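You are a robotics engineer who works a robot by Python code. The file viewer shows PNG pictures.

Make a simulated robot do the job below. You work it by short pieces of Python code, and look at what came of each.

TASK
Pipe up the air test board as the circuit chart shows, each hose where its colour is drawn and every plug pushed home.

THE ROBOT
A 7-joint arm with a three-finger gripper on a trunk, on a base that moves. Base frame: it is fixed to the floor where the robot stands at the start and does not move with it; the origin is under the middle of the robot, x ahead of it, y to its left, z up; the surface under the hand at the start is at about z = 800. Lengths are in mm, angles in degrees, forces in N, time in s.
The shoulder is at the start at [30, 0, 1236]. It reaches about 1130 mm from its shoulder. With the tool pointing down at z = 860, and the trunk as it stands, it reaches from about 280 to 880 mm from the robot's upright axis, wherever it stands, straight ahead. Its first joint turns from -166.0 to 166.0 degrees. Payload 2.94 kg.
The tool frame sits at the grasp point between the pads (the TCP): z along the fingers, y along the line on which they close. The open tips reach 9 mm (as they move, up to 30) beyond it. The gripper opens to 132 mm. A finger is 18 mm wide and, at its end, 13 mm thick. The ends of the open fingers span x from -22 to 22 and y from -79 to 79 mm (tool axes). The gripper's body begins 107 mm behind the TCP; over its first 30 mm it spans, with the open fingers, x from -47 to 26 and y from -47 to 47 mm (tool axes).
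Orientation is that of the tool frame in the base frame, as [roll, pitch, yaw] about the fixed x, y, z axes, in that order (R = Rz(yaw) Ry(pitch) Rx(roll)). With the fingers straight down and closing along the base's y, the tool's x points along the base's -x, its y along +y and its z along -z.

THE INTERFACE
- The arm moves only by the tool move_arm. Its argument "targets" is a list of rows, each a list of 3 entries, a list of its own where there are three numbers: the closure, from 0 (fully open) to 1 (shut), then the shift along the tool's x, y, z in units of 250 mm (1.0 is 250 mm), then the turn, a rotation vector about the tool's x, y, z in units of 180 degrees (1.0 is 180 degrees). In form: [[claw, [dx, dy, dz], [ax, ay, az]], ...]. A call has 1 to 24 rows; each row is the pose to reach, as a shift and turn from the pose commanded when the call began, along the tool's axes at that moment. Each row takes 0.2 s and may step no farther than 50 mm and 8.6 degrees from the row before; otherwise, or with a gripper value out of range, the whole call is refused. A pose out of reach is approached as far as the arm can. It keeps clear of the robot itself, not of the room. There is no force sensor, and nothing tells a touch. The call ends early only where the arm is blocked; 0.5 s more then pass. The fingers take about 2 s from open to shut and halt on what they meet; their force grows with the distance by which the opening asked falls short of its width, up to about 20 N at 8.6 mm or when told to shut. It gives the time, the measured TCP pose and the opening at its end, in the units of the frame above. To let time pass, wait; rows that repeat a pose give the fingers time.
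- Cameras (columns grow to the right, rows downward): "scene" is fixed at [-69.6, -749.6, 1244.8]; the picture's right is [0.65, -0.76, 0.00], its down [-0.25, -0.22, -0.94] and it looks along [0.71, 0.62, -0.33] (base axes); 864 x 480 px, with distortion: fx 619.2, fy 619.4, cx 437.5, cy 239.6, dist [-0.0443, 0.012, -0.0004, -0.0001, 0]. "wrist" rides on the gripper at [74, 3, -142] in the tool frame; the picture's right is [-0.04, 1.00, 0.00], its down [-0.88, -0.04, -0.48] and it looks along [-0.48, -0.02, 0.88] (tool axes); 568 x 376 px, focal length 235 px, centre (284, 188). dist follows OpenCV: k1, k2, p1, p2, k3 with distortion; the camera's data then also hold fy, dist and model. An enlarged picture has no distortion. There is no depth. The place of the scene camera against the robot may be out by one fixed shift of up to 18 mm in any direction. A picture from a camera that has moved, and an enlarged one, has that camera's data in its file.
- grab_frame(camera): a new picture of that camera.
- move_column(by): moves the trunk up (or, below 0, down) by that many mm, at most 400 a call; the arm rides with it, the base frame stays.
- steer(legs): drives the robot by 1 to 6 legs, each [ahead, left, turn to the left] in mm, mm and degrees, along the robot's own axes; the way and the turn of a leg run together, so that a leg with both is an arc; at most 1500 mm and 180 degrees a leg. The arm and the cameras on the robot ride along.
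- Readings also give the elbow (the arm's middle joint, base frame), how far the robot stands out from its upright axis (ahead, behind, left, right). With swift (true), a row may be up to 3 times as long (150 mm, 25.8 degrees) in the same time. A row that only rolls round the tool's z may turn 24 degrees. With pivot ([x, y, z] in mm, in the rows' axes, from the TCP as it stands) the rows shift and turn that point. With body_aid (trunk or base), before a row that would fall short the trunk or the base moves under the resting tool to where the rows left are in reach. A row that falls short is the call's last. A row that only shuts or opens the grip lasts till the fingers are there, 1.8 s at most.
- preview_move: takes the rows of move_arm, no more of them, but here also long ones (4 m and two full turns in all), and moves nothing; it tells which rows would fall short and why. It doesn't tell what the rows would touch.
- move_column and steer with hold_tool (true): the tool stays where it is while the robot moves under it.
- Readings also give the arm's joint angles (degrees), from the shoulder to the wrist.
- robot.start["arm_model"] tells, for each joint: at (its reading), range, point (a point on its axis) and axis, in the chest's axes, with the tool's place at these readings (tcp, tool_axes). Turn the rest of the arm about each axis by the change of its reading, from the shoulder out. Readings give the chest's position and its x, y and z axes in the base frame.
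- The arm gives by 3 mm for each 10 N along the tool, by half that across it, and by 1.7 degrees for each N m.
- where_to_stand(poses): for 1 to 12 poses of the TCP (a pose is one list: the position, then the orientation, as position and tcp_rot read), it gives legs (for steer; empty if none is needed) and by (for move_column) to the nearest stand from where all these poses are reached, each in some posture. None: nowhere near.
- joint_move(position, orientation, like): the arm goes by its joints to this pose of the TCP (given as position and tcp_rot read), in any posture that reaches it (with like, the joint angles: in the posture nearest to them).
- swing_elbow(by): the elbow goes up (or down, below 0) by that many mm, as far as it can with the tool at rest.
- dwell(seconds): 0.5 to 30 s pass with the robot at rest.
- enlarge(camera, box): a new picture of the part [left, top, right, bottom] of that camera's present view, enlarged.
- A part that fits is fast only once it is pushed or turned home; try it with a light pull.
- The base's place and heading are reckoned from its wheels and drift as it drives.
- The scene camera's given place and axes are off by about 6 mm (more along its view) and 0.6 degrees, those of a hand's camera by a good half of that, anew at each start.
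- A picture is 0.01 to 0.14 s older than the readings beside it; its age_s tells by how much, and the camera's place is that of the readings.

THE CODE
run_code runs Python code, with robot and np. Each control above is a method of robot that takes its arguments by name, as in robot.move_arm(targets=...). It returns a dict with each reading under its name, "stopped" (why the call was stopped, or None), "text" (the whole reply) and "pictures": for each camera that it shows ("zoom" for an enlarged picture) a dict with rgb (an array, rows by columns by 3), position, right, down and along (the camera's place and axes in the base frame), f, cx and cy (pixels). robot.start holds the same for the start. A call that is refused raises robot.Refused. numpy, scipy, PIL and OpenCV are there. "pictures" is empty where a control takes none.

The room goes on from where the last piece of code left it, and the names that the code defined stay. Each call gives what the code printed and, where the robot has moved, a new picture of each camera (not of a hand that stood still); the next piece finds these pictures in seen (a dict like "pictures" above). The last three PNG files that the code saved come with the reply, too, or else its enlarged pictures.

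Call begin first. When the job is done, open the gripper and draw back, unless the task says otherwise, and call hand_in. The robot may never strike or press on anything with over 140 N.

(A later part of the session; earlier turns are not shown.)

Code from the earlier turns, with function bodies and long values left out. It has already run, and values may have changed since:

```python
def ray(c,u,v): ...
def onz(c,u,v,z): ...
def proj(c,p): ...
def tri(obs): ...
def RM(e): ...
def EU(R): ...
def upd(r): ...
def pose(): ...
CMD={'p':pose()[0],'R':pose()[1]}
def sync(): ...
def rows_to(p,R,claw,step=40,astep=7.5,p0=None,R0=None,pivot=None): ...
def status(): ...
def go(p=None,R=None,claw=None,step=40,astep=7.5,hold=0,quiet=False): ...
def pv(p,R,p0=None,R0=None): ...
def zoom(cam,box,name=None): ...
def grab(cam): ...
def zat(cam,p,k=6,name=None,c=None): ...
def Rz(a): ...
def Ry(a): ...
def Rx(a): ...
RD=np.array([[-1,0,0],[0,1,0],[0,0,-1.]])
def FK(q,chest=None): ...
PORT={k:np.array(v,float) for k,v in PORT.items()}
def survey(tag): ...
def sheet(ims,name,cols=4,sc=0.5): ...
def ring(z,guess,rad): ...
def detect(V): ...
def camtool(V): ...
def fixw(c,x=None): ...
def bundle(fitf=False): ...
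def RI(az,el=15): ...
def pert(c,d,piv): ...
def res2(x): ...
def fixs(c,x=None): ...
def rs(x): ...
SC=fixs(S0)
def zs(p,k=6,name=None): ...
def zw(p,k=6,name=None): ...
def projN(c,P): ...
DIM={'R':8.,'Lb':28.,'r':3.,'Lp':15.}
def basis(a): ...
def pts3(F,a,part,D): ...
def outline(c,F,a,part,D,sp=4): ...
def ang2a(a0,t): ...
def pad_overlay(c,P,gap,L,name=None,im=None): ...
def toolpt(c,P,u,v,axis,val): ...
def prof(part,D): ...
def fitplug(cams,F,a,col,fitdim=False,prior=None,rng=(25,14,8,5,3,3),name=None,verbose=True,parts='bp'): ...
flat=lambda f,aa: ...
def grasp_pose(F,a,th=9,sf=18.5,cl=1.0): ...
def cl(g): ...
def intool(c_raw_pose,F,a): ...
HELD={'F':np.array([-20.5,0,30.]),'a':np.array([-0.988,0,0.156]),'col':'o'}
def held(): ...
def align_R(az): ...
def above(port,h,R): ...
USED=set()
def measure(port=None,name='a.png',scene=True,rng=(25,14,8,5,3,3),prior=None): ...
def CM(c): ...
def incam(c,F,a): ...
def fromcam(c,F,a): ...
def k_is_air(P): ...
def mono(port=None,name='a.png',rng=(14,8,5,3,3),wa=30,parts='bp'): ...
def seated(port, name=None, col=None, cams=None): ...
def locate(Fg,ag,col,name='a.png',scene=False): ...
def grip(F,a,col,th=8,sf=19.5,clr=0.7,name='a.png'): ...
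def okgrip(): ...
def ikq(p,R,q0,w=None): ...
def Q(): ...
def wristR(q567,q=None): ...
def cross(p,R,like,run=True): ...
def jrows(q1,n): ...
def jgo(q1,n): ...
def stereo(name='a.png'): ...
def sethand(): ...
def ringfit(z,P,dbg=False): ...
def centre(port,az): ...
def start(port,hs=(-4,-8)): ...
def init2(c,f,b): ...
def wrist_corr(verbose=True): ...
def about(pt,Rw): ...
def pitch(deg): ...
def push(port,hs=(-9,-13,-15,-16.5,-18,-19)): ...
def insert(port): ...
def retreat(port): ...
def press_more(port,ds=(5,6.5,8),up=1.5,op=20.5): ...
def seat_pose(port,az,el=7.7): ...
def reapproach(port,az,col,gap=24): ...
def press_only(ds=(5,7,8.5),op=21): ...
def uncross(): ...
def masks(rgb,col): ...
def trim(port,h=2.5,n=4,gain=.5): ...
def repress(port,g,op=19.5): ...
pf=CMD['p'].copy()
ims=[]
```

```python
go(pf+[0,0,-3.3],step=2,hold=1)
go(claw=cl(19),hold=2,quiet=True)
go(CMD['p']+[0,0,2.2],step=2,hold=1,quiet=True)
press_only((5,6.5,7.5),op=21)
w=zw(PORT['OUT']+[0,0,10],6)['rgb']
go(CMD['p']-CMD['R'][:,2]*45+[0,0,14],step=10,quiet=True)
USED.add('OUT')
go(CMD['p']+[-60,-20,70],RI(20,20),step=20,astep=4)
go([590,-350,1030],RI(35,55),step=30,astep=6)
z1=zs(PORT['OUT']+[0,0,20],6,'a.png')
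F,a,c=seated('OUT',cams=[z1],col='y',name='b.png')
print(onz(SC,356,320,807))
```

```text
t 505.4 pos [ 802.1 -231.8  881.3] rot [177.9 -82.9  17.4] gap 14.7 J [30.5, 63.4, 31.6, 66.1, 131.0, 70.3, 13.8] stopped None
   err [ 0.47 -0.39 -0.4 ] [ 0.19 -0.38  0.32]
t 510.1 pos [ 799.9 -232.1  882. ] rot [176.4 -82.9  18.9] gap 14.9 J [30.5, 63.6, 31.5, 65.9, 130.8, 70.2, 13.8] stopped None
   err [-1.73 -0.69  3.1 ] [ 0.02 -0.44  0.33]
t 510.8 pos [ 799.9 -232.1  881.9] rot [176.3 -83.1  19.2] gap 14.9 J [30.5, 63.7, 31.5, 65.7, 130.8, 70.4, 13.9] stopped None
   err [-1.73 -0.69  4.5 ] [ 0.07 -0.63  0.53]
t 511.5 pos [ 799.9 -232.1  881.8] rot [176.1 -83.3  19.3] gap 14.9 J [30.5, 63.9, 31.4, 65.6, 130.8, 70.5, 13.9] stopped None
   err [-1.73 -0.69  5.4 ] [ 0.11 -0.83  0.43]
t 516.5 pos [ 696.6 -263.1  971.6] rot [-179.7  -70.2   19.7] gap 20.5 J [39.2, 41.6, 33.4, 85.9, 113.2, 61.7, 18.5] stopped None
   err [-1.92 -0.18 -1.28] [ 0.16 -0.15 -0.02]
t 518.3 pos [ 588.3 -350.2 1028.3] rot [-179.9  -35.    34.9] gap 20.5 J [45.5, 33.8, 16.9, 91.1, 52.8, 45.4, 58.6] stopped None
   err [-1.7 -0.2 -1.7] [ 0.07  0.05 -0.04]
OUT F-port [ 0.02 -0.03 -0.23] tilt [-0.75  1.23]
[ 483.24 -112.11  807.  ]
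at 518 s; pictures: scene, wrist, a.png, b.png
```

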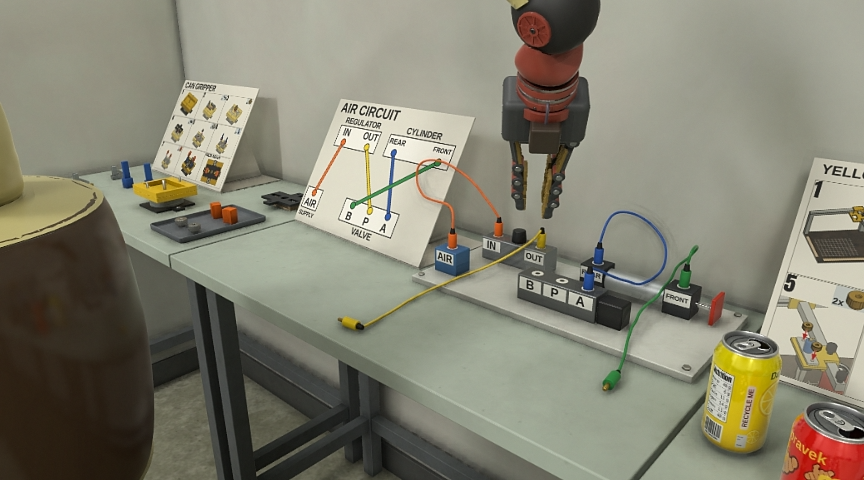

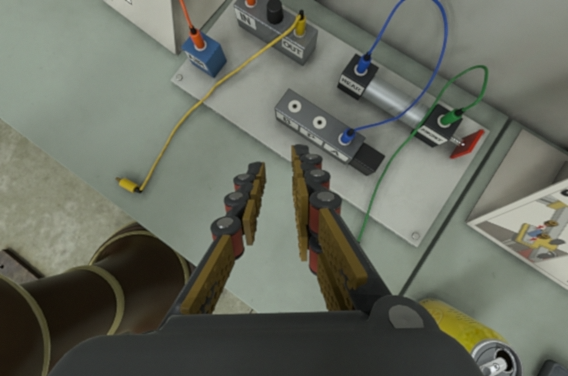

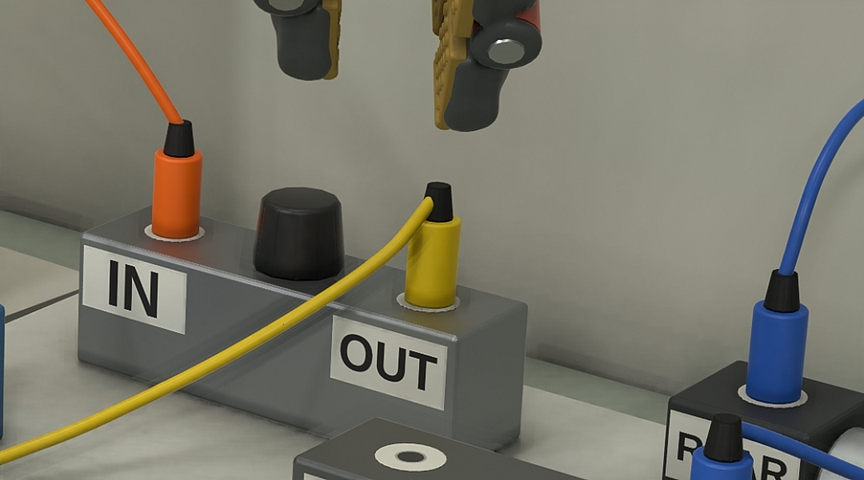

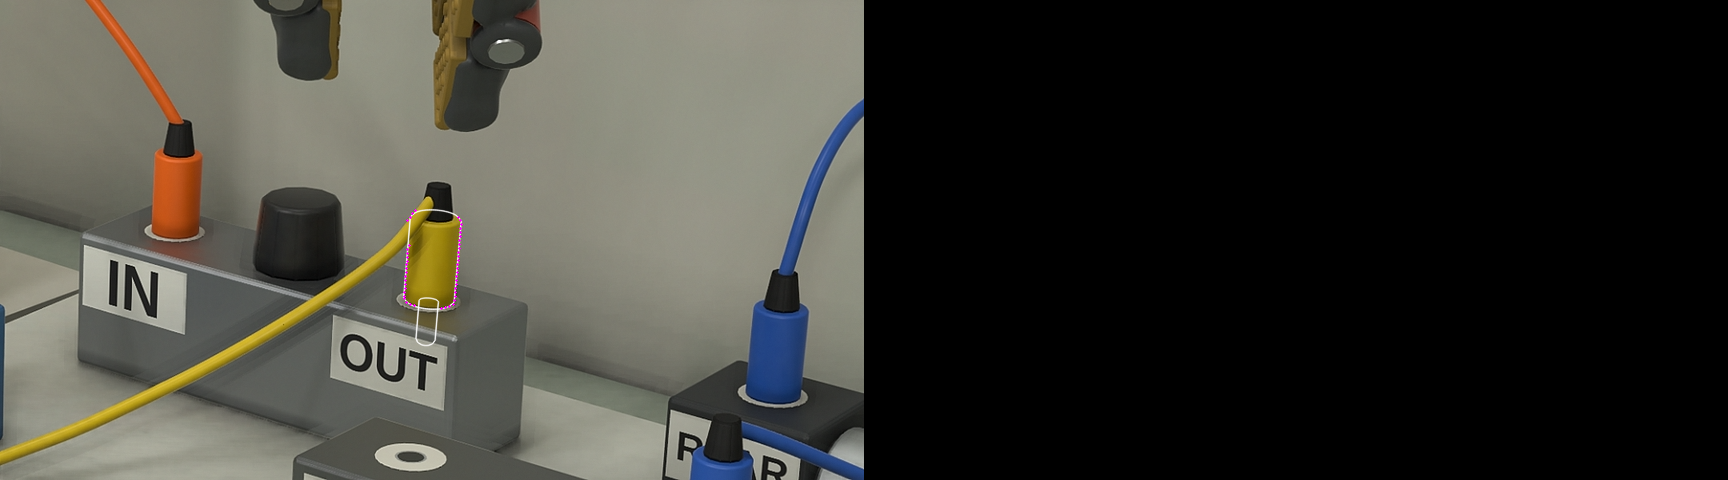

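```python
p=onz(SC,350,323,807);print(p)
go([540,-280,1030],Rz(-60)@RD,step=30,astep=8)
go([510,-200,1020],Rz(30)@RD,step=30,astep=8)
go([p[0],p[1]-25,930],Rz(95)@RD,step=30,astep=8,claw=cl(28),hold=2)
zb=zw(p,4,'b.png')
```

```text
[ 470.62 -112.62  807.  ]
t 521.1 pos [ 539.8 -280.4 1029.4] rot [-180.     0.1  120.1] gap 20.5 J [28.9, 25.5, 18.0, 96.8, -0.1, 39.4, 31.1] stopped None
   err [-0.2 -0.4 -0.6] [-0.09 -0.05  0.1 ]
t 524.1 pos [ 508.9 -199.2 1019.5] rot [ 179.9    0.  -149.9] gap 20.5 J [22.7, 18.8, 22.2, 105.2, 0.0, 33.6, -52.9] stopped None
   err [-1.1  0.8 -0.5] [0.09 0.05 0.1 ]
t 527.1 pos [ 470.1 -138.2  928. ] rot [179.8   0.  -84.7] gap 28.0 J [17.6, 21.0, 29.8, 109.7, 0.0, 19.4, -112.7] stopped None
   err [-0.52 -0.58 -2.  ] [-0.02  0.2   0.3 ]
at 527 s; pictures: scene, wrist, b.png
```

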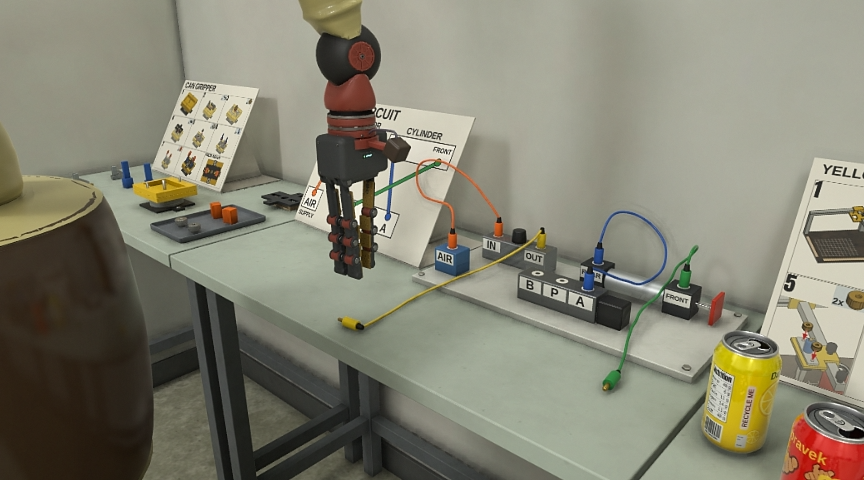

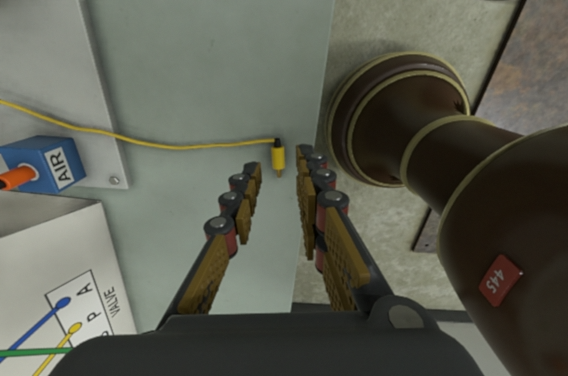

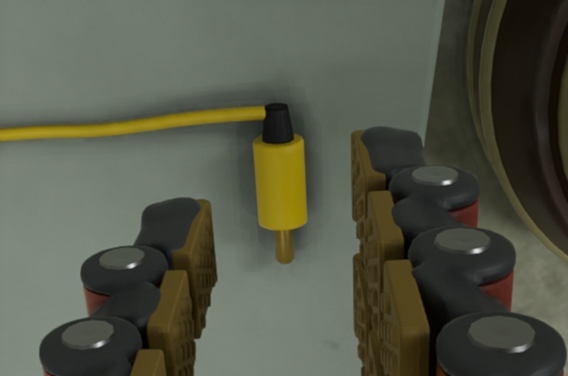

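```python
print('wall',onz(z1,560,345,800),onz(z1,650,372,800),onz(z1,20,205,800),'board back',onz(z1,600,403,814))
F,a,c=locate(*init2(zb,(282,223),(278,141)),'y',name=None)
gp,gR=grasp_pose(F,a,th=8,sf=20,cl=1.2)
go(gp+[0,0,28],gR,step=20,astep=4,hold=2)
F,a,c=locate(F,a,'y',name='b.png')
grip(F,a,'y',th=8,sf=20.0,clr=1.2);okgrip()
go(CMD['p']+[12,0,40],step=10);okgrip()
go([580,-200,1000],Rz(105)@RD,step=15,astep=4);okgrip()
for az in [8,12,16]:
    R=align_R(az);p=above('P',0,R)
    print(az,ikq(p,R,[45,56,38,68,-50,-70,-160]))
```

```text
wall [ 948.68 -201.69  800.  ] [ 945.99 -236.25  800.  ] [947.08  21.86 800.  ] board back [ 879.9  -254.03  814.  ]
plug F [ 470.91 -101.76  806.84] a [-0.096, 0.995, 0.0] tip [469.62 -88.33 806.84] rms 0.37 [(0, 'b', 79), (0, 'p', 45)] 
t 528.6 pos [ 472.8 -128.   858.9] rot [179.8   7.9 -84.2] gap 28.0 J [20.3, 28.7, 34.8, 101.8, 21.6, 19.5, -136.7] stopped None
   err [-0.43 -2.28 -1.62] [-0.12  0.19  0.3 ]
plug F [ 470.2  -101.19  806.87] a [-0.095, 0.995, -0.0] tip [468.92 -87.75 806.87] rms 0.38 [(0, 'b', 103), (0, 'p', 49)] 
t 529.8 pos [ 472.9 -126.5  832.7] rot [179.8   7.8 -84.3] gap 27.7 J [20.2, 31.2, 36.6, 99.3, 23.7, 17.7, -138.8] stopped None
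   err [ 0.41 -1.35  0.18] [-0.22  0.18  0.28]
t 532.6 pos [ 472.  -126.3  831.3] rot [179.9   7.9 -84.4] gap 14.6 J [20.3, 31.1, 36.9, 99.3, 24.4, 17.6, -139.5] stopped None
   err [-0.49 -1.15 -1.22] [-0.11  0.09  0.16]
plug F [ 468.52 -100.14  806.77] a [-0.096, 0.995, 0.0] tip [467.22 -86.7  806.78] rms 0.56 [(0, 'b', 101), (0, 'p', 49)] 
cam (array([ -3.51,   6.28, 200.96]), array([0.03, 0.81, 0.59])) tool [-22.75   0.87  27.92] [-0.99 -0.    0.14]
t 534.1 pos [ 484.3 -126.7  870.7] rot [180.    7.9 -84.2] gap 14.6 J [19.7, 28.0, 33.9, 101.2, 20.0, 21.4, -134.3] stopped None
   err [-0.19 -1.55 -1.82] [-0.1  -0.01  0.35]
t 536.8 pos [ 578.7 -200.8  999.4] rot [-180.     0.   -74.9] gap 14.6 J [20.2, 25.9, 23.2, 93.3, 0.2, 37.4, -125.4] stopped None
   err [-1.3 -0.8 -0.6] [ 0.  -0.   0.1]
8 [  42.85   55.16   39.87   70.91  -53.23  -73.53 -168.76]
12 [  44.11   56.5    38.76   68.69  -59.02  -73.55 -166.24]
16 [  45.18   58.02   37.52   66.26  -64.63  -73.85 -163.54]
at 537 s; pictures: scene, wrist, b.png, a.png
```

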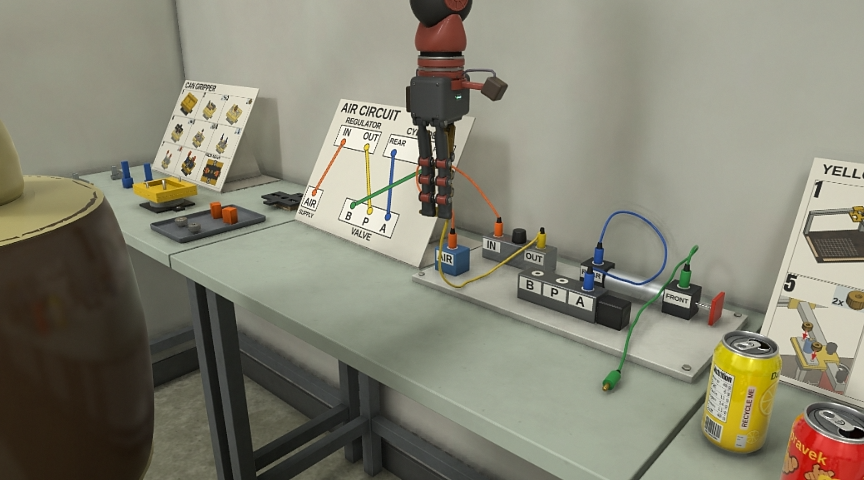

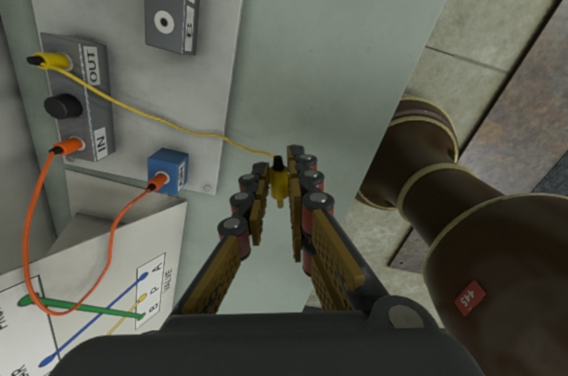

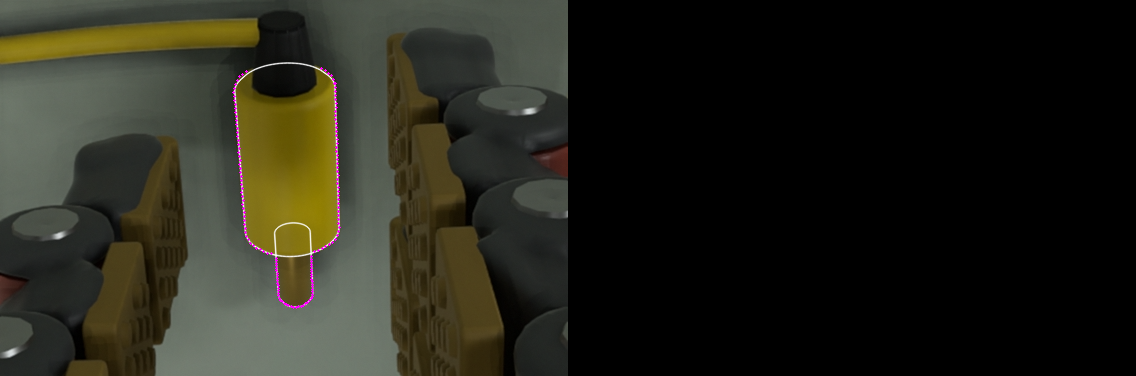

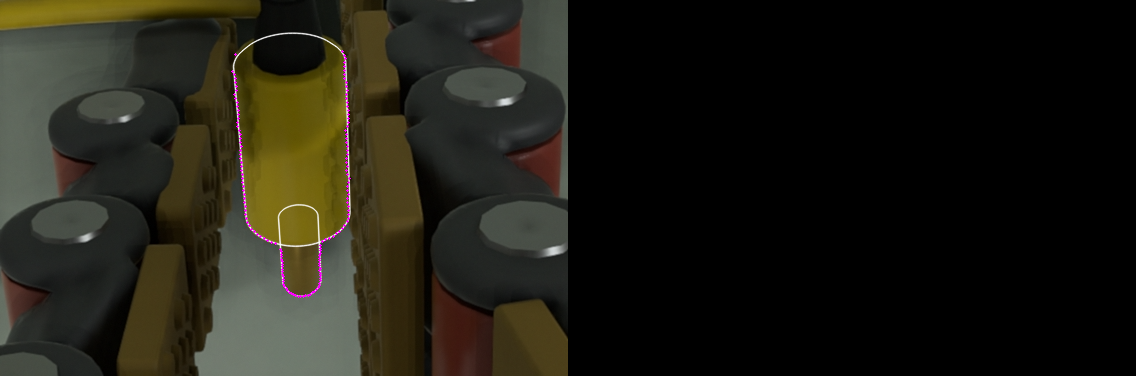

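```python
R=wristR([-15,25,-142]);go([590,-260,1020],R,step=20,astep=4);okgrip()
R=wristR([-38,12,-148]);go([595,-300,1020],R,step=20,astep=4);okgrip()
q1=Q();q1[5]=-16
rows,ps,R1=jrows(q1,5);print(ps[-1],np.linalg.norm(ps-[825,-224,892],axis=1).max())
assert abs(q1[6])<166
jgo(q1,5);okgrip()
go([700,-350,1080],RI(20,38),step=15,astep=3,hold=2);okgrip()
sethand();new=stereo()
```

```text
t 539.1 pos [ 589.7 -261.9 1018.5] rot [179.8 -14.8 -45.5] gap 14.6 J [22.5, 21.0, 25.5, 97.2, -15.0, 23.2, -143.9] stopped None
   err [-0.3 -1.9 -1.5] [-0.09 -0.08 -0.26]
t 541.9 pos [ 594.4 -300.7 1019.5] rot [169.7 -26.  -16.7] gap 14.6 J [25.5, 12.8, 38.6, 95.3, -46.9, 8.6, -141.4] stopped None
   err [-0.6 -0.7 -0.5] [-0.25 -0.01 -0.28]
[ 685.95 -251.09 1068.73] 258.0716791035561
t 543.3 pos [ 684.4 -251.2 1067.5] rot [-174.9  -45.1  -15.6] gap 14.6 J [25.8, 14.9, 34.7, 97.9, -47.2, -16.9, -141.4] stopped None
[-1.55 -0.11 -1.23] [ 0.18 -0.08  0.06]
t 546.1 pos [ 700.4 -349.8 1079.5] rot [179.8 -52.1  20.1] gap 14.6 J [42.1, 34.8, 18.5, 87.2, -98.3, -44.8, -127.7] stopped None
   err [ 0.4  0.2 -0.5] [-0.08 -0.14 -0.06]
corr [-0.31 -1.52 -0.16 -0.08  0.03 -0.  ] ['P'] res 0.00
plug F [ 707.49 -347.37 1045.65] a [-0.496, -0.172, -0.851] tip [ 700.79 -349.7  1034.16] rms 0.61 [(0, 'b', 63), (0, 'p', 51), (1, 'b', 35), (1, 'p', 38)] 
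was (array([ -3.51,   6.28, 200.96]), array([0.03, 0.81, 0.59])) 
stereo (array([ -3.69,   6.11, 201.03]), array([0.03, 0.82, 0.57]))
at 546 s; pictures: scene, wrist, a.png
```

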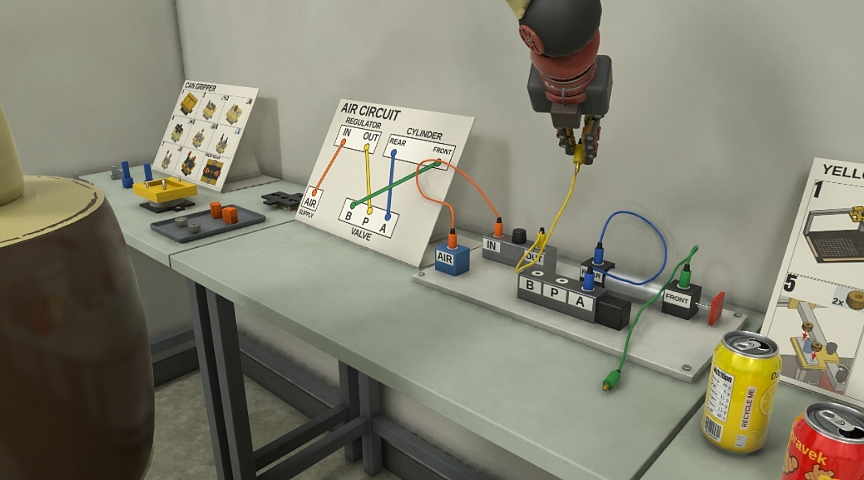

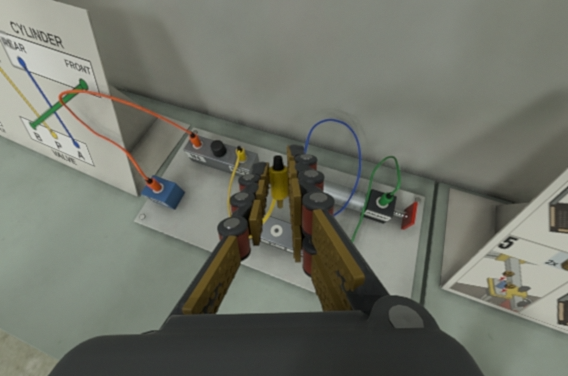

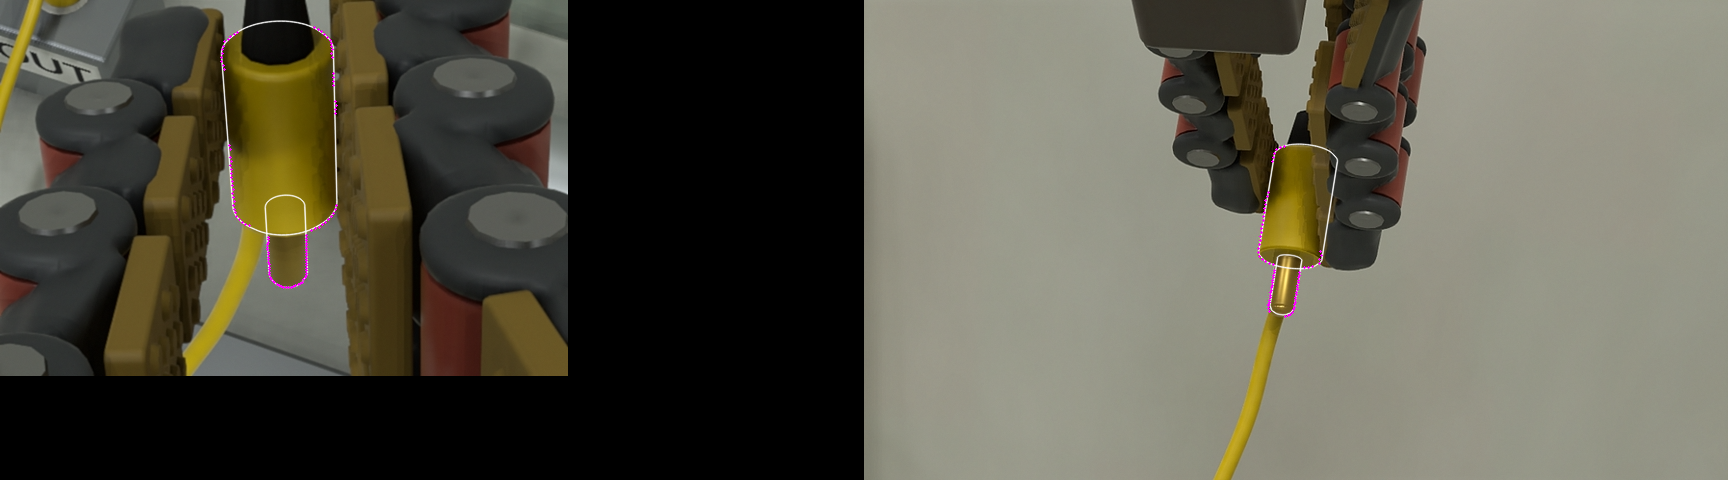

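```python
HELD['cam']=new;sethand()
go([760,-310,1190],RI(15,22),step=12,astep=3);okgrip()
s1=zs([820,-280,960],2)['rgb']
go([868,-315,1180],RI(12,15),step=10,astep=3,hold=2);okgrip()
s2=zs([820,-280,960],2)['rgb']
go([872,-305,1060],RI(12,12),step=8,astep=3,hold=2);okgrip()
s3=zs([820,-280,960],2)['rgb']
sheet([s1,s2,s3],'a.png',2,1)
```

```text
t 548.6 pos [ 760.1 -309.8 1189.1] rot [179.8 -68.   15.3] gap 14.6 J [37.5, 27.9, 21.2, 88.4, -77.5, -49.0, -134.9] stopped None
   err [ 0.1  0.2 -0.9] [-0.07 -0.02  0.11]
t 551.5 pos [ 867.6 -316.6 1179.2] rot [179.9 -75.1  12.1] gap 14.6 J [32.5, 39.5, 20.1, 73.9, -66.7, -47.8, -136.8] stopped None
   err [-0.4 -1.6 -0.8] [-0.  -0.1  0. ]
t 555.2 pos [ 871.  -304.6 1059. ] rot [179.6 -78.1  12.7] gap 14.6 J [31.8, 49.2, 25.4, 67.8, -57.3, -54.0, -148.8] stopped None
   err [-1.   0.4 -1. ] [-0.06 -0.12  0.31]
at 555 s; pictures: scene, wrist, a.png
```

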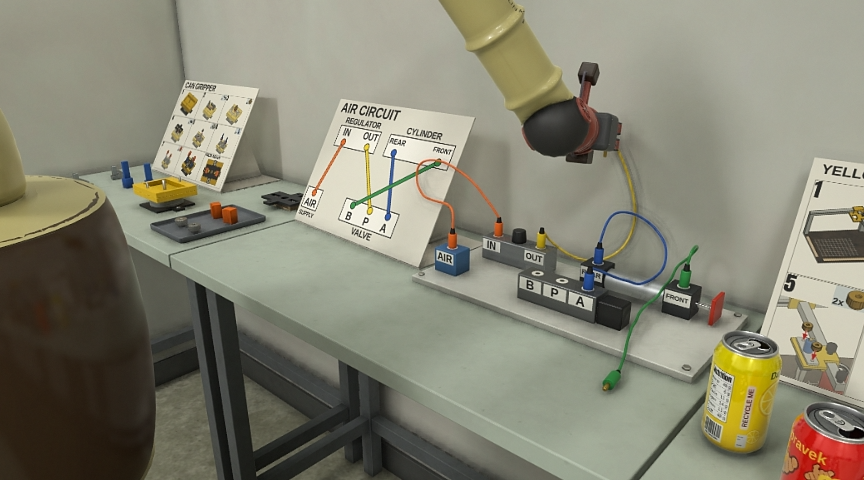

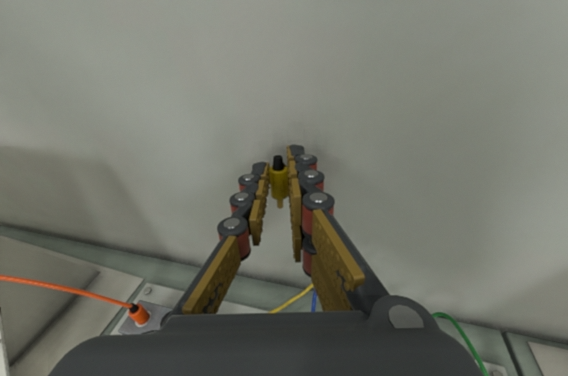

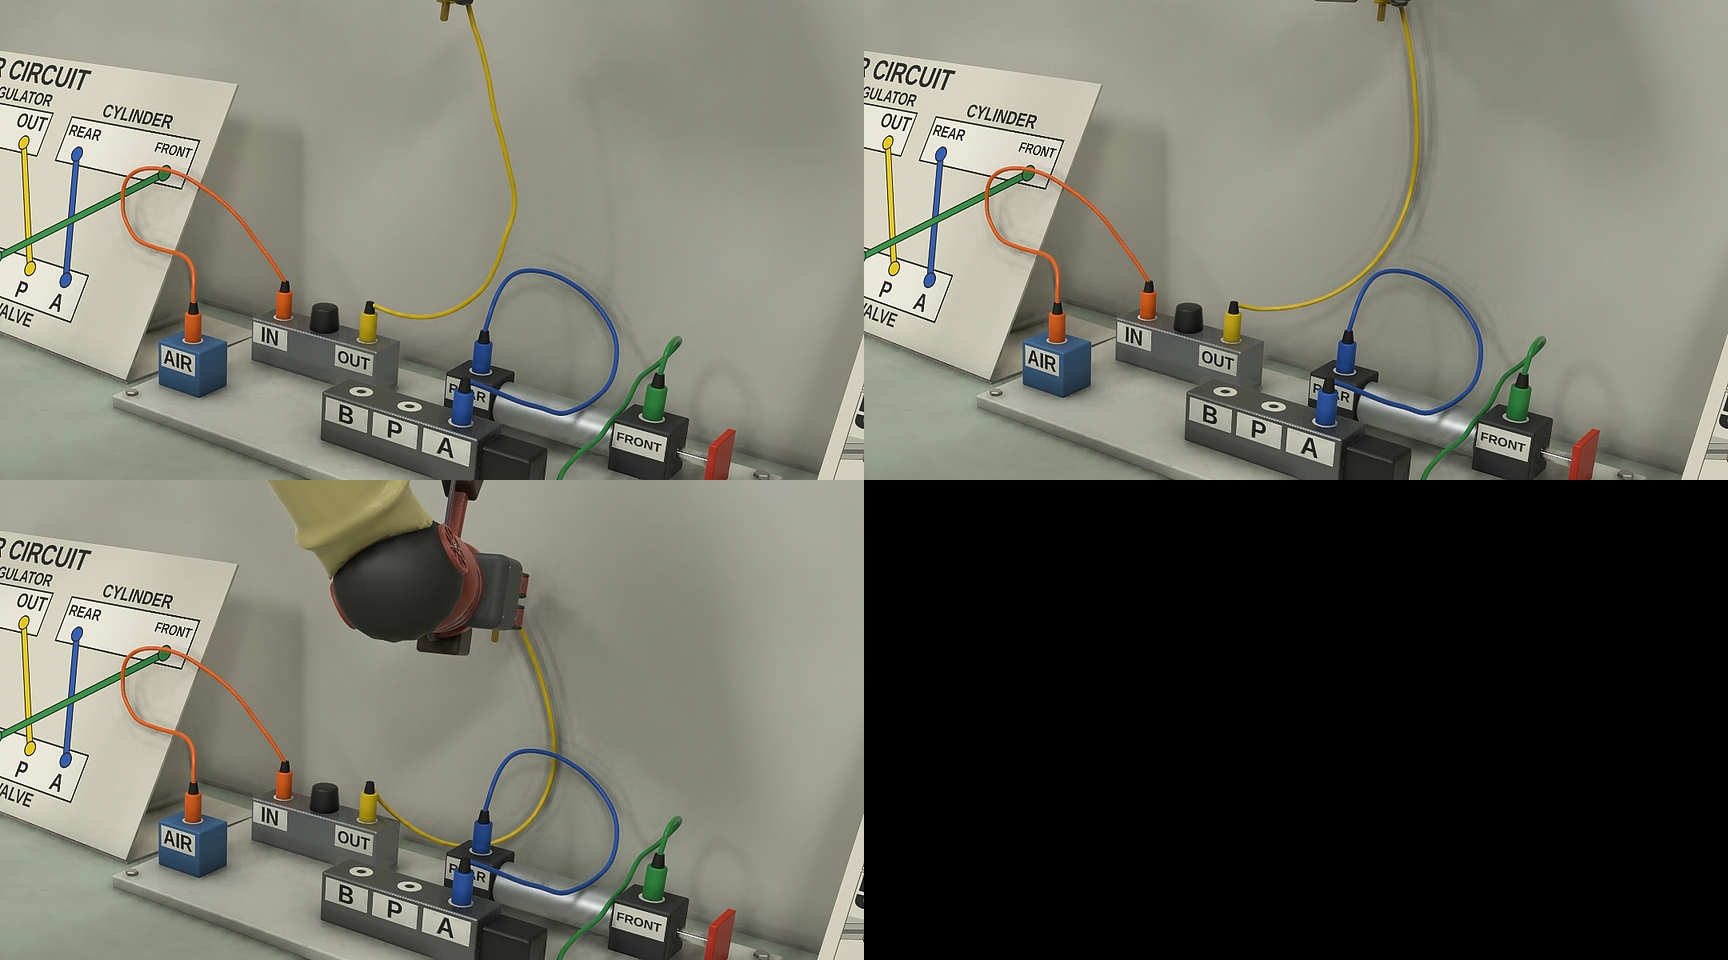

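```python
R=align_R(11)
go([800,-288,1000],R,step=8,astep=3);okgrip()
go([720,-305,955],R,step=8,hold=1);okgrip()
w1=grab('wrist')['rgb']
go(above('P',40,R),R,step=8,hold=1);okgrip()
go(above('P',13,R),R,step=6,hold=2);okgrip()
sheet([w1,zw(PORT['P']+[0,0,10],2.5)['rgb']],'a.png',2,1)
zs([780,-310,880],3,'b.png')
```

```text
t 558.0 pos [ 799.3 -289.2  999. ] rot [174.1 -83.3  16.8] gap 14.6 J [33.9, 48.5, 34.2, 72.6, -49.6, -66.9, -162.3] stopped None
   err [-0.7 -1.2 -1. ] [-0.19  0.35 -0.05]
t 561.2 pos [ 719.9 -304.9  953. ] rot [176.5 -83.8  14.5] gap 14.6 J [39.9, 48.7, 39.1, 75.4, -53.4, -73.7, -167.2] stopped None
   err [-0.1  0.1 -2. ] [ 0.2  -0.06  0.03]
t 563.0 pos [ 692.3 -336.1  932.6] rot [176.5 -83.8  14.5] gap 14.6 J [44.1, 51.6, 39.2, 73.3, -57.5, -75.1, -167.1] stopped None
   err [-0.85 -0.75 -0.96] [ 0.2  -0.06  0.03]
t 564.5 pos [ 693.7 -337.   907. ] rot [176.2 -83.7  14.8] gap 14.6 J [44.0, 55.1, 39.2, 70.3, -57.2, -75.4, -167.7] stopped None
   err [ 0.55 -1.65  0.44] [0.14 0.03 0.04]
at 565 s; pictures: scene, wrist, a.png, b.png
```

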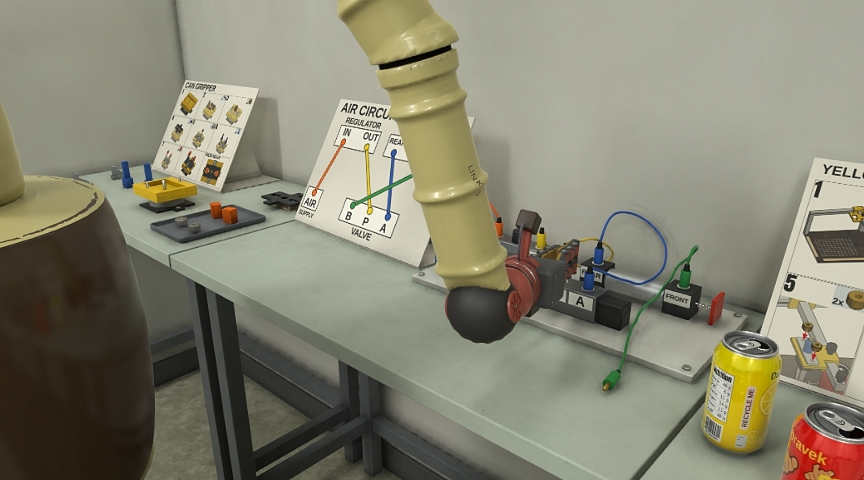

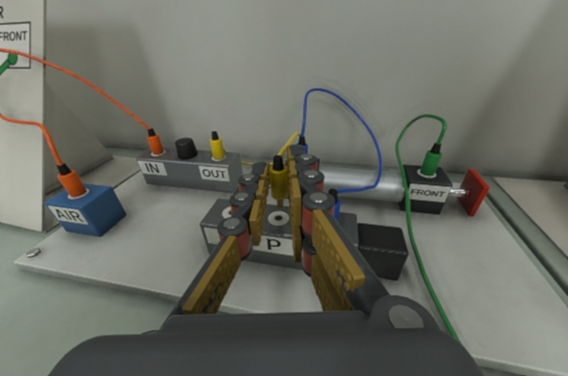

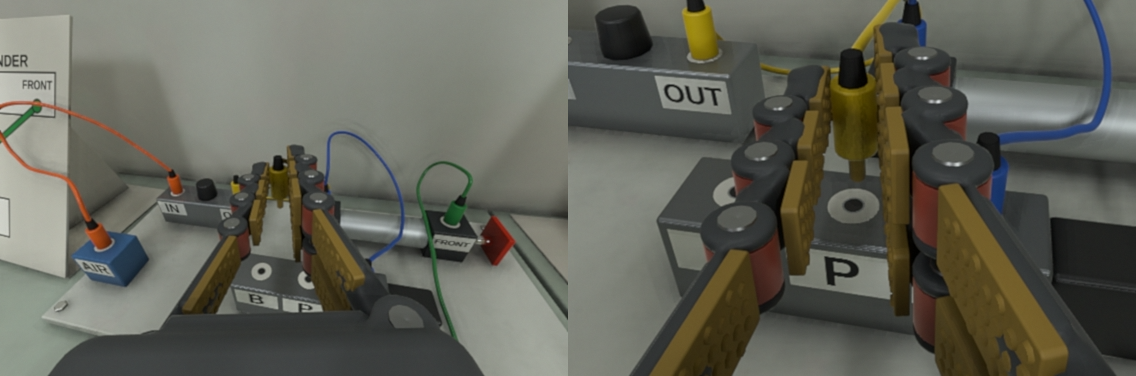

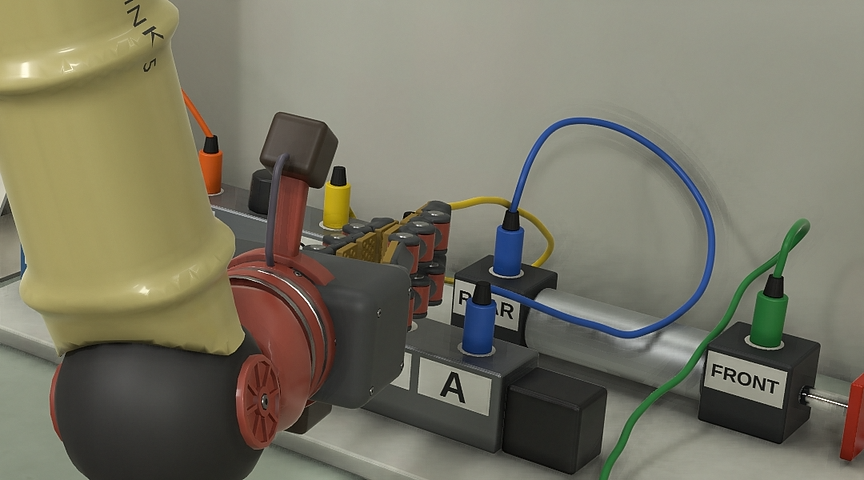

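```python
USED=set()
F,a,c=mono('P',name=None)
R=align_R(11);go(above('P',5,R),R,step=4,astep=2,hold=2,quiet=True);okgrip()
trim('P');status()
sheet([zw(PORT['P']+[0,0,10],6)['rgb'],zw(PORT['P'],2.5)['rgb']],'a.png',2,1)
```

```text
corr [-0.22  0.03 -1.   -0.01  0.01  0.05] ['AIR', 'IN', 'OUT', 'P', 'FRONT'] res 0.13
moved in hand [ 0.07  0.03 -0.15] [ 0.07  0.42 -0.64]
tip-port [ 1.13 -1.92 11.76] F-port [ 1.3  -1.89 25.26] tilt [-0.72 -0.12] cmd F-port [ 1.3  -1.89 25.26]
corr [-0.76 -0.59 -0.4   0.06  0.11 -0.03] ['AIR', 'IN', 'OUT', 'P', 'FRONT'] res 0.11
moved in hand [ 0.06  0.08 -0.12] [-0.14  0.41 -0.61]
tip-port [-1.19  0.03  4.17] F-port [-1.16  0.   17.67] tilt [-0.09  0.11] cmd F-port [-1.16  0.   17.67]
corr [-0.19 -0.73  0.16  0.1  -0.02  0.02] ['AIR', 'IN', 'OUT', 'P', 'FRONT'] res 0.11
moved in hand [ 0.07  0.09 -0.1 ] [-0.15  0.31 -0.46]
tip-port [0.12 0.52 3.04] F-port [ 0.11  0.49 16.54] tilt [0.07 0.14] cmd F-port [ 0.11  0.49 16.54]
t 566.1 pos [ 692.  -334.5  896.4] rot [174.9 -84.3  16.1] gap 14.6 J [44.0, 56.4, 39.4, 69.4, -56.9, -76.3, -168.3] stopped None
at 566 s; pictures: scene, wrist, a.png
```

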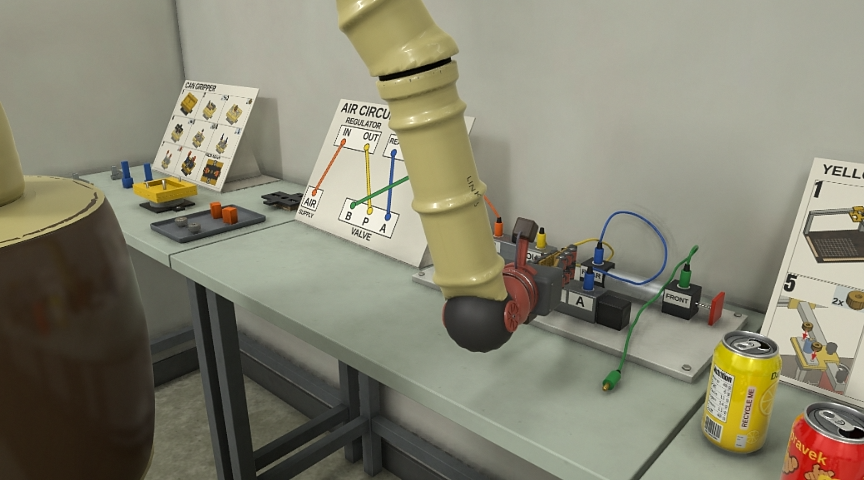

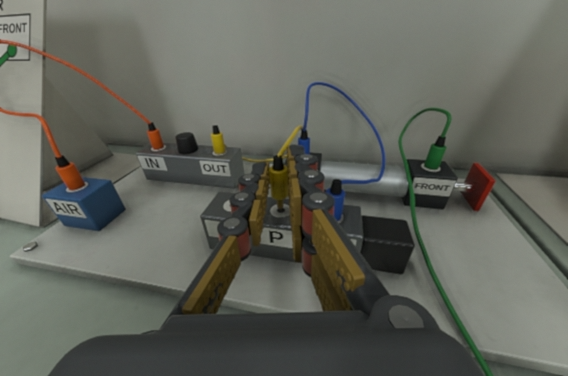

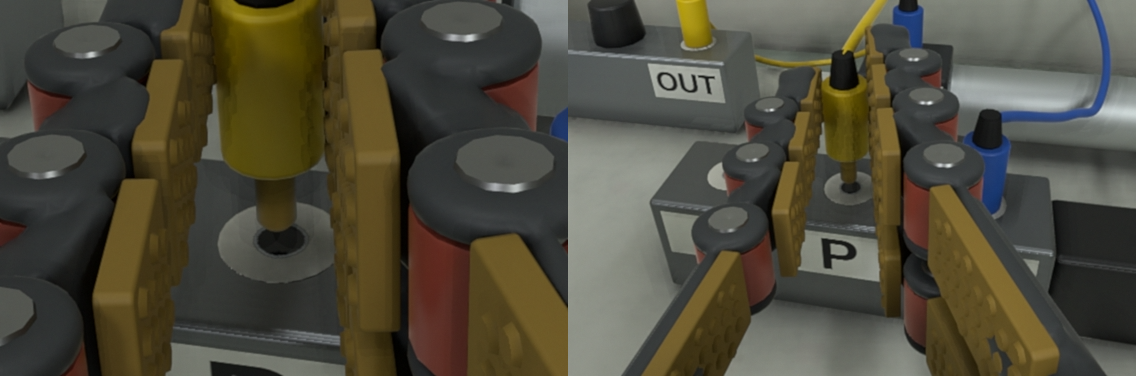

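```python
insert('P')
```

```text
corr [-0.96 -0.14 -1.06 -0.01 -0.    0.04] ['AIR', 'IN', 'OUT', 'B', 'P', 'FRONT'] res 0.11
moved in hand [-0.01  0.14 -0.  ] [-0.21  0.08 -0.12]
tip-port [ 0.82  0.24 -3.75] F-port [0.68 0.17 9.75] tilt [0.57 0.33] cmd F-port [0.  0.  9.5]
corr [-0.97 -0.14 -1.06 -0.01 -0.    0.04] ['AIR', 'IN', 'OUT', 'B', 'P', 'FRONT'] res 0.11
moved in hand [-0.01  0.16  0.  ] [-0.14  0.08 -0.11]
tip-port [ 0.81  0.23 -3.76] F-port [0.67 0.17 9.74] tilt [0.6  0.26] cmd F-port [0.  0.  9.5]
corr [-0.65 -0.63  0.63  0.06 -0.03 -0.02] ['AIR', 'IN', 'OUT', 'B', 'FRONT'] res 0.10
moved in hand [-0.04  0.13 -0.  ] [-0.13  0.09 -0.13]
tip-port [ 0.89  0.32 -7.98] F-port [0.75 0.25 5.51] tilt [0.59 0.27] cmd F-port [0.  0.  4.5]
corr [-0.44  0.15 -0.24  0.01  0.01  0.03] ['AIR', 'IN', 'OUT', 'B', 'FRONT'] res 0.07
moved in hand [-0.04  0.01 -0.03] [-0.21  0.1  -0.14]
tip-port [ 0.91  0.33 -9.26] F-port [0.68 0.24 4.24] tilt [0.98 0.36] cmd F-port [0.  0.  0.5]
corr [ 0.31 -0.3   0.17 -0.03 -0.06 -0.01] ['AIR', 'IN', 'OUT', 'B', 'FRONT'] res 0.11
moved in hand [-0.04  0.04 -0.02] [-0.19  0.1  -0.14]
tip-port [  0.94   0.34 -10.26] F-port [0.68 0.26 3.24] tilt [1.09 0.33] cmd F-port [ 0.   0.  -1.5]
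corr [ 0.19  0.67  0.16  0.01 -0.06 -0.06] ['AIR', 'IN', 'OUT', 'B', 'FRONT'] res 0.08
moved in hand [-0.02  0.02 -0.05] [-0.14  0.08 -0.13]
tip-port [  0.94   0.29 -10.86] F-port [0.66 0.22 2.63] tilt [1.19 0.31] cmd F-port [ 0.  0. -3.]
corr [-0.19 -0.08  0.62  0.05 -0.01 -0.05] ['AIR', 'IN', 'OUT', 'B', 'FRONT'] res 0.09
moved in hand [-0.04 -0.1   0.01] [-0.04 -0.01  0.01]
tip-port [  1.21   0.35 -13.58] F-port [ 0.91  0.3  -0.08] tilt [1.29 0.21] cmd F-port [ 0.   0.  -4.5]
t 577.6 pos [ 693.  -335.2  883. ] rot [173.9 -84.3  17.2] gap 14.8 J [43.9, 58.7, 39.2, 67.2, -57.1, -76.1, -168.2] stopped None
   err [-0.23 -1.7   2.81] [ 0.09 -0.58  0.15]
corr [-0.13 -1.06  0.24  0.08 -0.06 -0.05] ['AIR', 'IN', 'OUT', 'B', 'FRONT'] res 0.10
P F-port [ 0.01 -0.02 -0.36] tilt [-0.12  0.97]
t 578.3 pos [ 693.  -335.2  882.5] rot [173.8 -84.2  17.3] gap 14.8 J [44.0, 58.9, 39.1, 67.0, -57.2, -76.1, -168.1] stopped None
   err [-0.23 -1.7   3.81] [ 0.05 -0.49  0.15]
corr [-1.45  0.46 -0.25  0.1  -0.01  0.11] ['AIR', 'OUT', 'B', 'FRONT'] res 0.11
P F-port [ 0.01 -0.04 -0.75] tilt [-0.24  1.29]
corr [-1.32 -0.3  -0.35  0.08  0.    0.02] ['AIR', 'IN', 'OUT', 'FRONT'] res 0.02
P F-port [ 0.01 -0.04 -0.51] tilt [-0.19  0.98]
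at 581 s; pictures: scene, wrist, a.png
```

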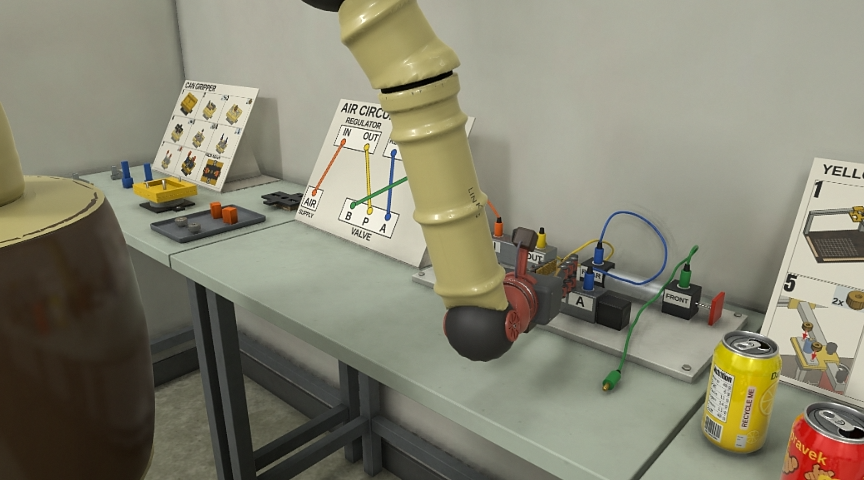

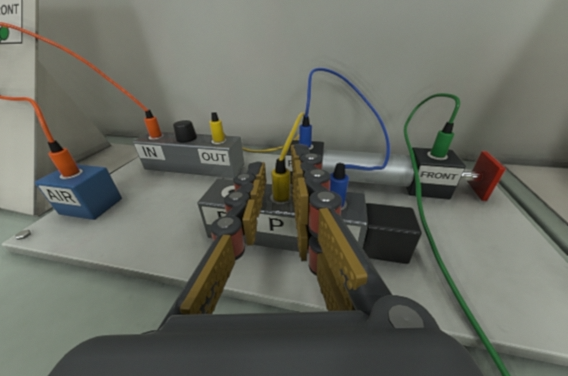

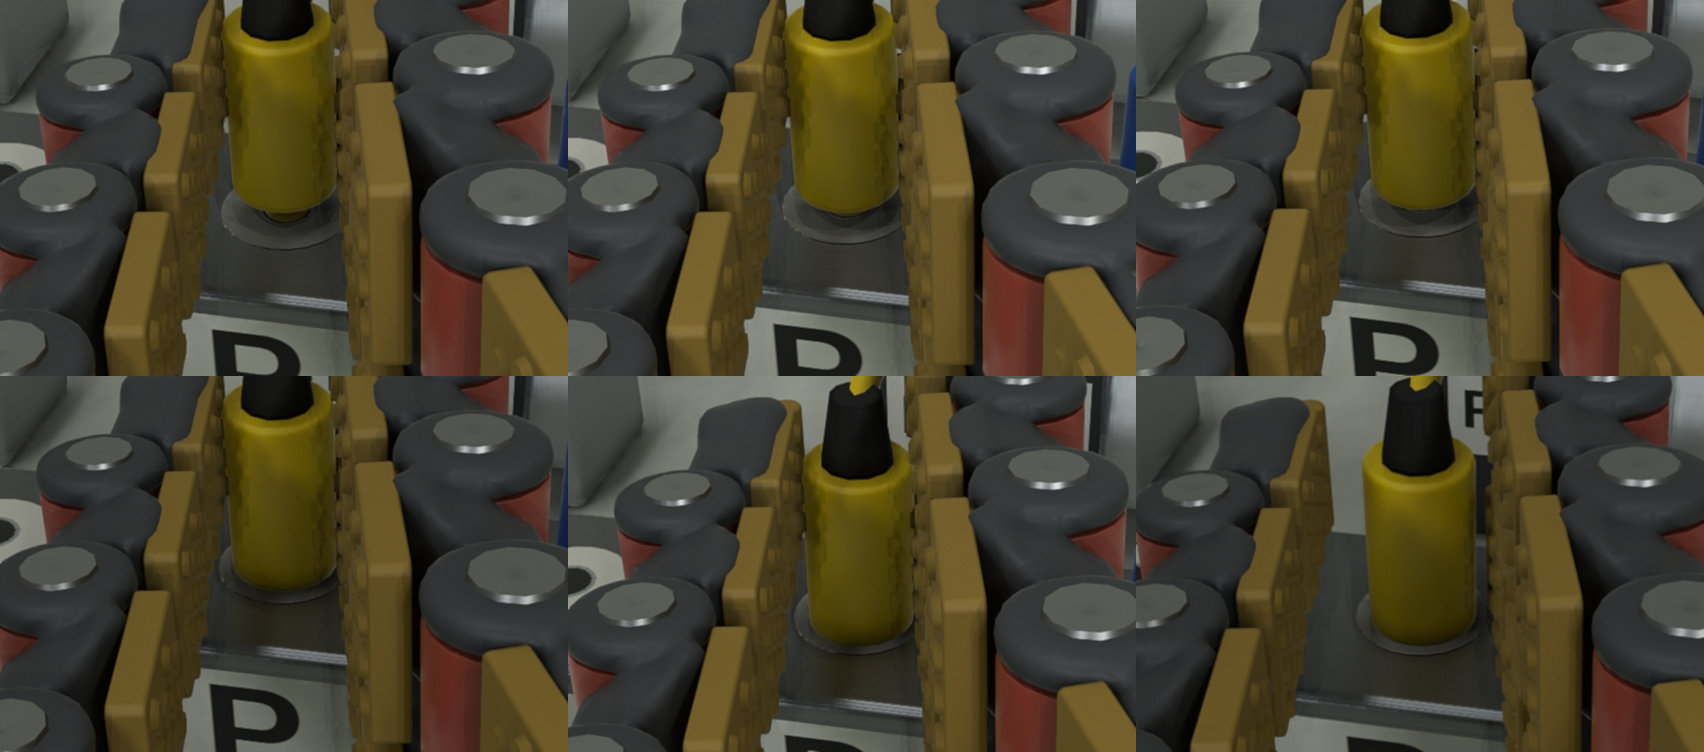

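```python
go(CMD['p']-CMD['R'][:,2]*40+[0,0,12],RI(14,8),step=10,astep=2)
go([625,-345,970],RI(18,20),step=20,astep=4)
go([600,-270,1050],RI(10,50),step=30,astep=5)
z1=zs(PORT['P']+[30,0,20],6,'a.png')
F,a,c=seated('P',cams=[z1],col='y')
uncross()
p=onz(SC,612,380,807);print(p)
go([560,-420,1020],Rz(-90)@RD,astep=8,claw=cl(28))
go([p[0]+15,p[1],930],Rz(-160)@RD,astep=8,hold=2)
zb=zw(p,4,'b.png')
```

```text
t 582.5 pos [ 653.8 -340.4  897.8] rot [-179.7  -82.    13.6] gap 21.0 J [48.1, 53.7, 40.5, 71.7, -64.4, -75.7, -167.4] stopped None
   err [-0.39  0.63 -2.33] [ 0.04  0.01 -0.1 ]
t 583.9 pos [ 624.4 -345.7  967.9] rot [-179.5  -69.7   17.5] gap 21.0 J [50.1, 38.8, 38.6, 82.7, -76.3, -63.7, -159.5] stopped None
   err [-0.6 -0.7 -2.1] [ 0.07  0.34 -0.03]
t 585.9 pos [ 597.8 -271.2 1049.7] rot [-179.9  -39.8   10.1] gap 21.0 J [37.2, 17.4, 28.4, 104.8, -89.1, -28.2, -130.6] stopped None
   err [-2.2 -1.2 -0.3] [0.04 0.21 0.16]
P F-port [ 0.   -0.   -0.55] tilt [-0.11  0.21]
[ 464.97 -452.53 1021.48] [ 590.92 -289.68 1040.98] [ 464.97 -452.53 1037.79]
t 588.4 pos [ 463.  -452.7 1037.1] rot [145.3  -9.3  -0.1] gap 21.0 J [37.1, 17.4, 26.3, 106.3, -88.1, 21.9, -131.9] stopped None
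[-1.97 -0.17 -0.69] [-0.04  0.01  0.27]
t 591.2 pos [ 519.9 -299.2 1030.6] rot [179.9   0.  -70. ] gap 21.0 J [31.6, 28.4, 9.3, 103.4, 0.0, 38.7, -141.7] stopped None
   err [-0.1  0.8  0.6] [-0.03  0.09  0.  ]
t 594.1 pos [ 518.1 -330.7 1029.3] rot [ 179.8    0.1 -170.1] gap 21.0 J [34.3, 29.4, 10.5, 99.7, 0.4, 40.1, -44.4] stopped None
   err [-1.9 -0.7 -0.7] [ 0.21 -0.06 -0.1 ]
[ 580.41 -484.41  807.  ]
t 597.2 pos [ 558.5 -419.4 1018.2] rot [-180.     0.    90.1] gap 27.6 J [38.6, 39.5, 8.5, 84.5, 0.1, 47.2, 51.2] stopped None
   err [-1.5  0.6 -1.8] [0.  0.  0.1]
t 599.7 pos [ 593.8 -484.5  929.1] rot [180.    0.1  20. ] gap 27.6 J [40.7, 54.6, 7.8, 69.1, 0.0, 48.2, 119.3] stopped None
   err [-1.61 -0.09 -0.9 ] [-0.03  0.09  0.  ]
at 600 s; pictures: scene, wrist, a.png, b.png
```

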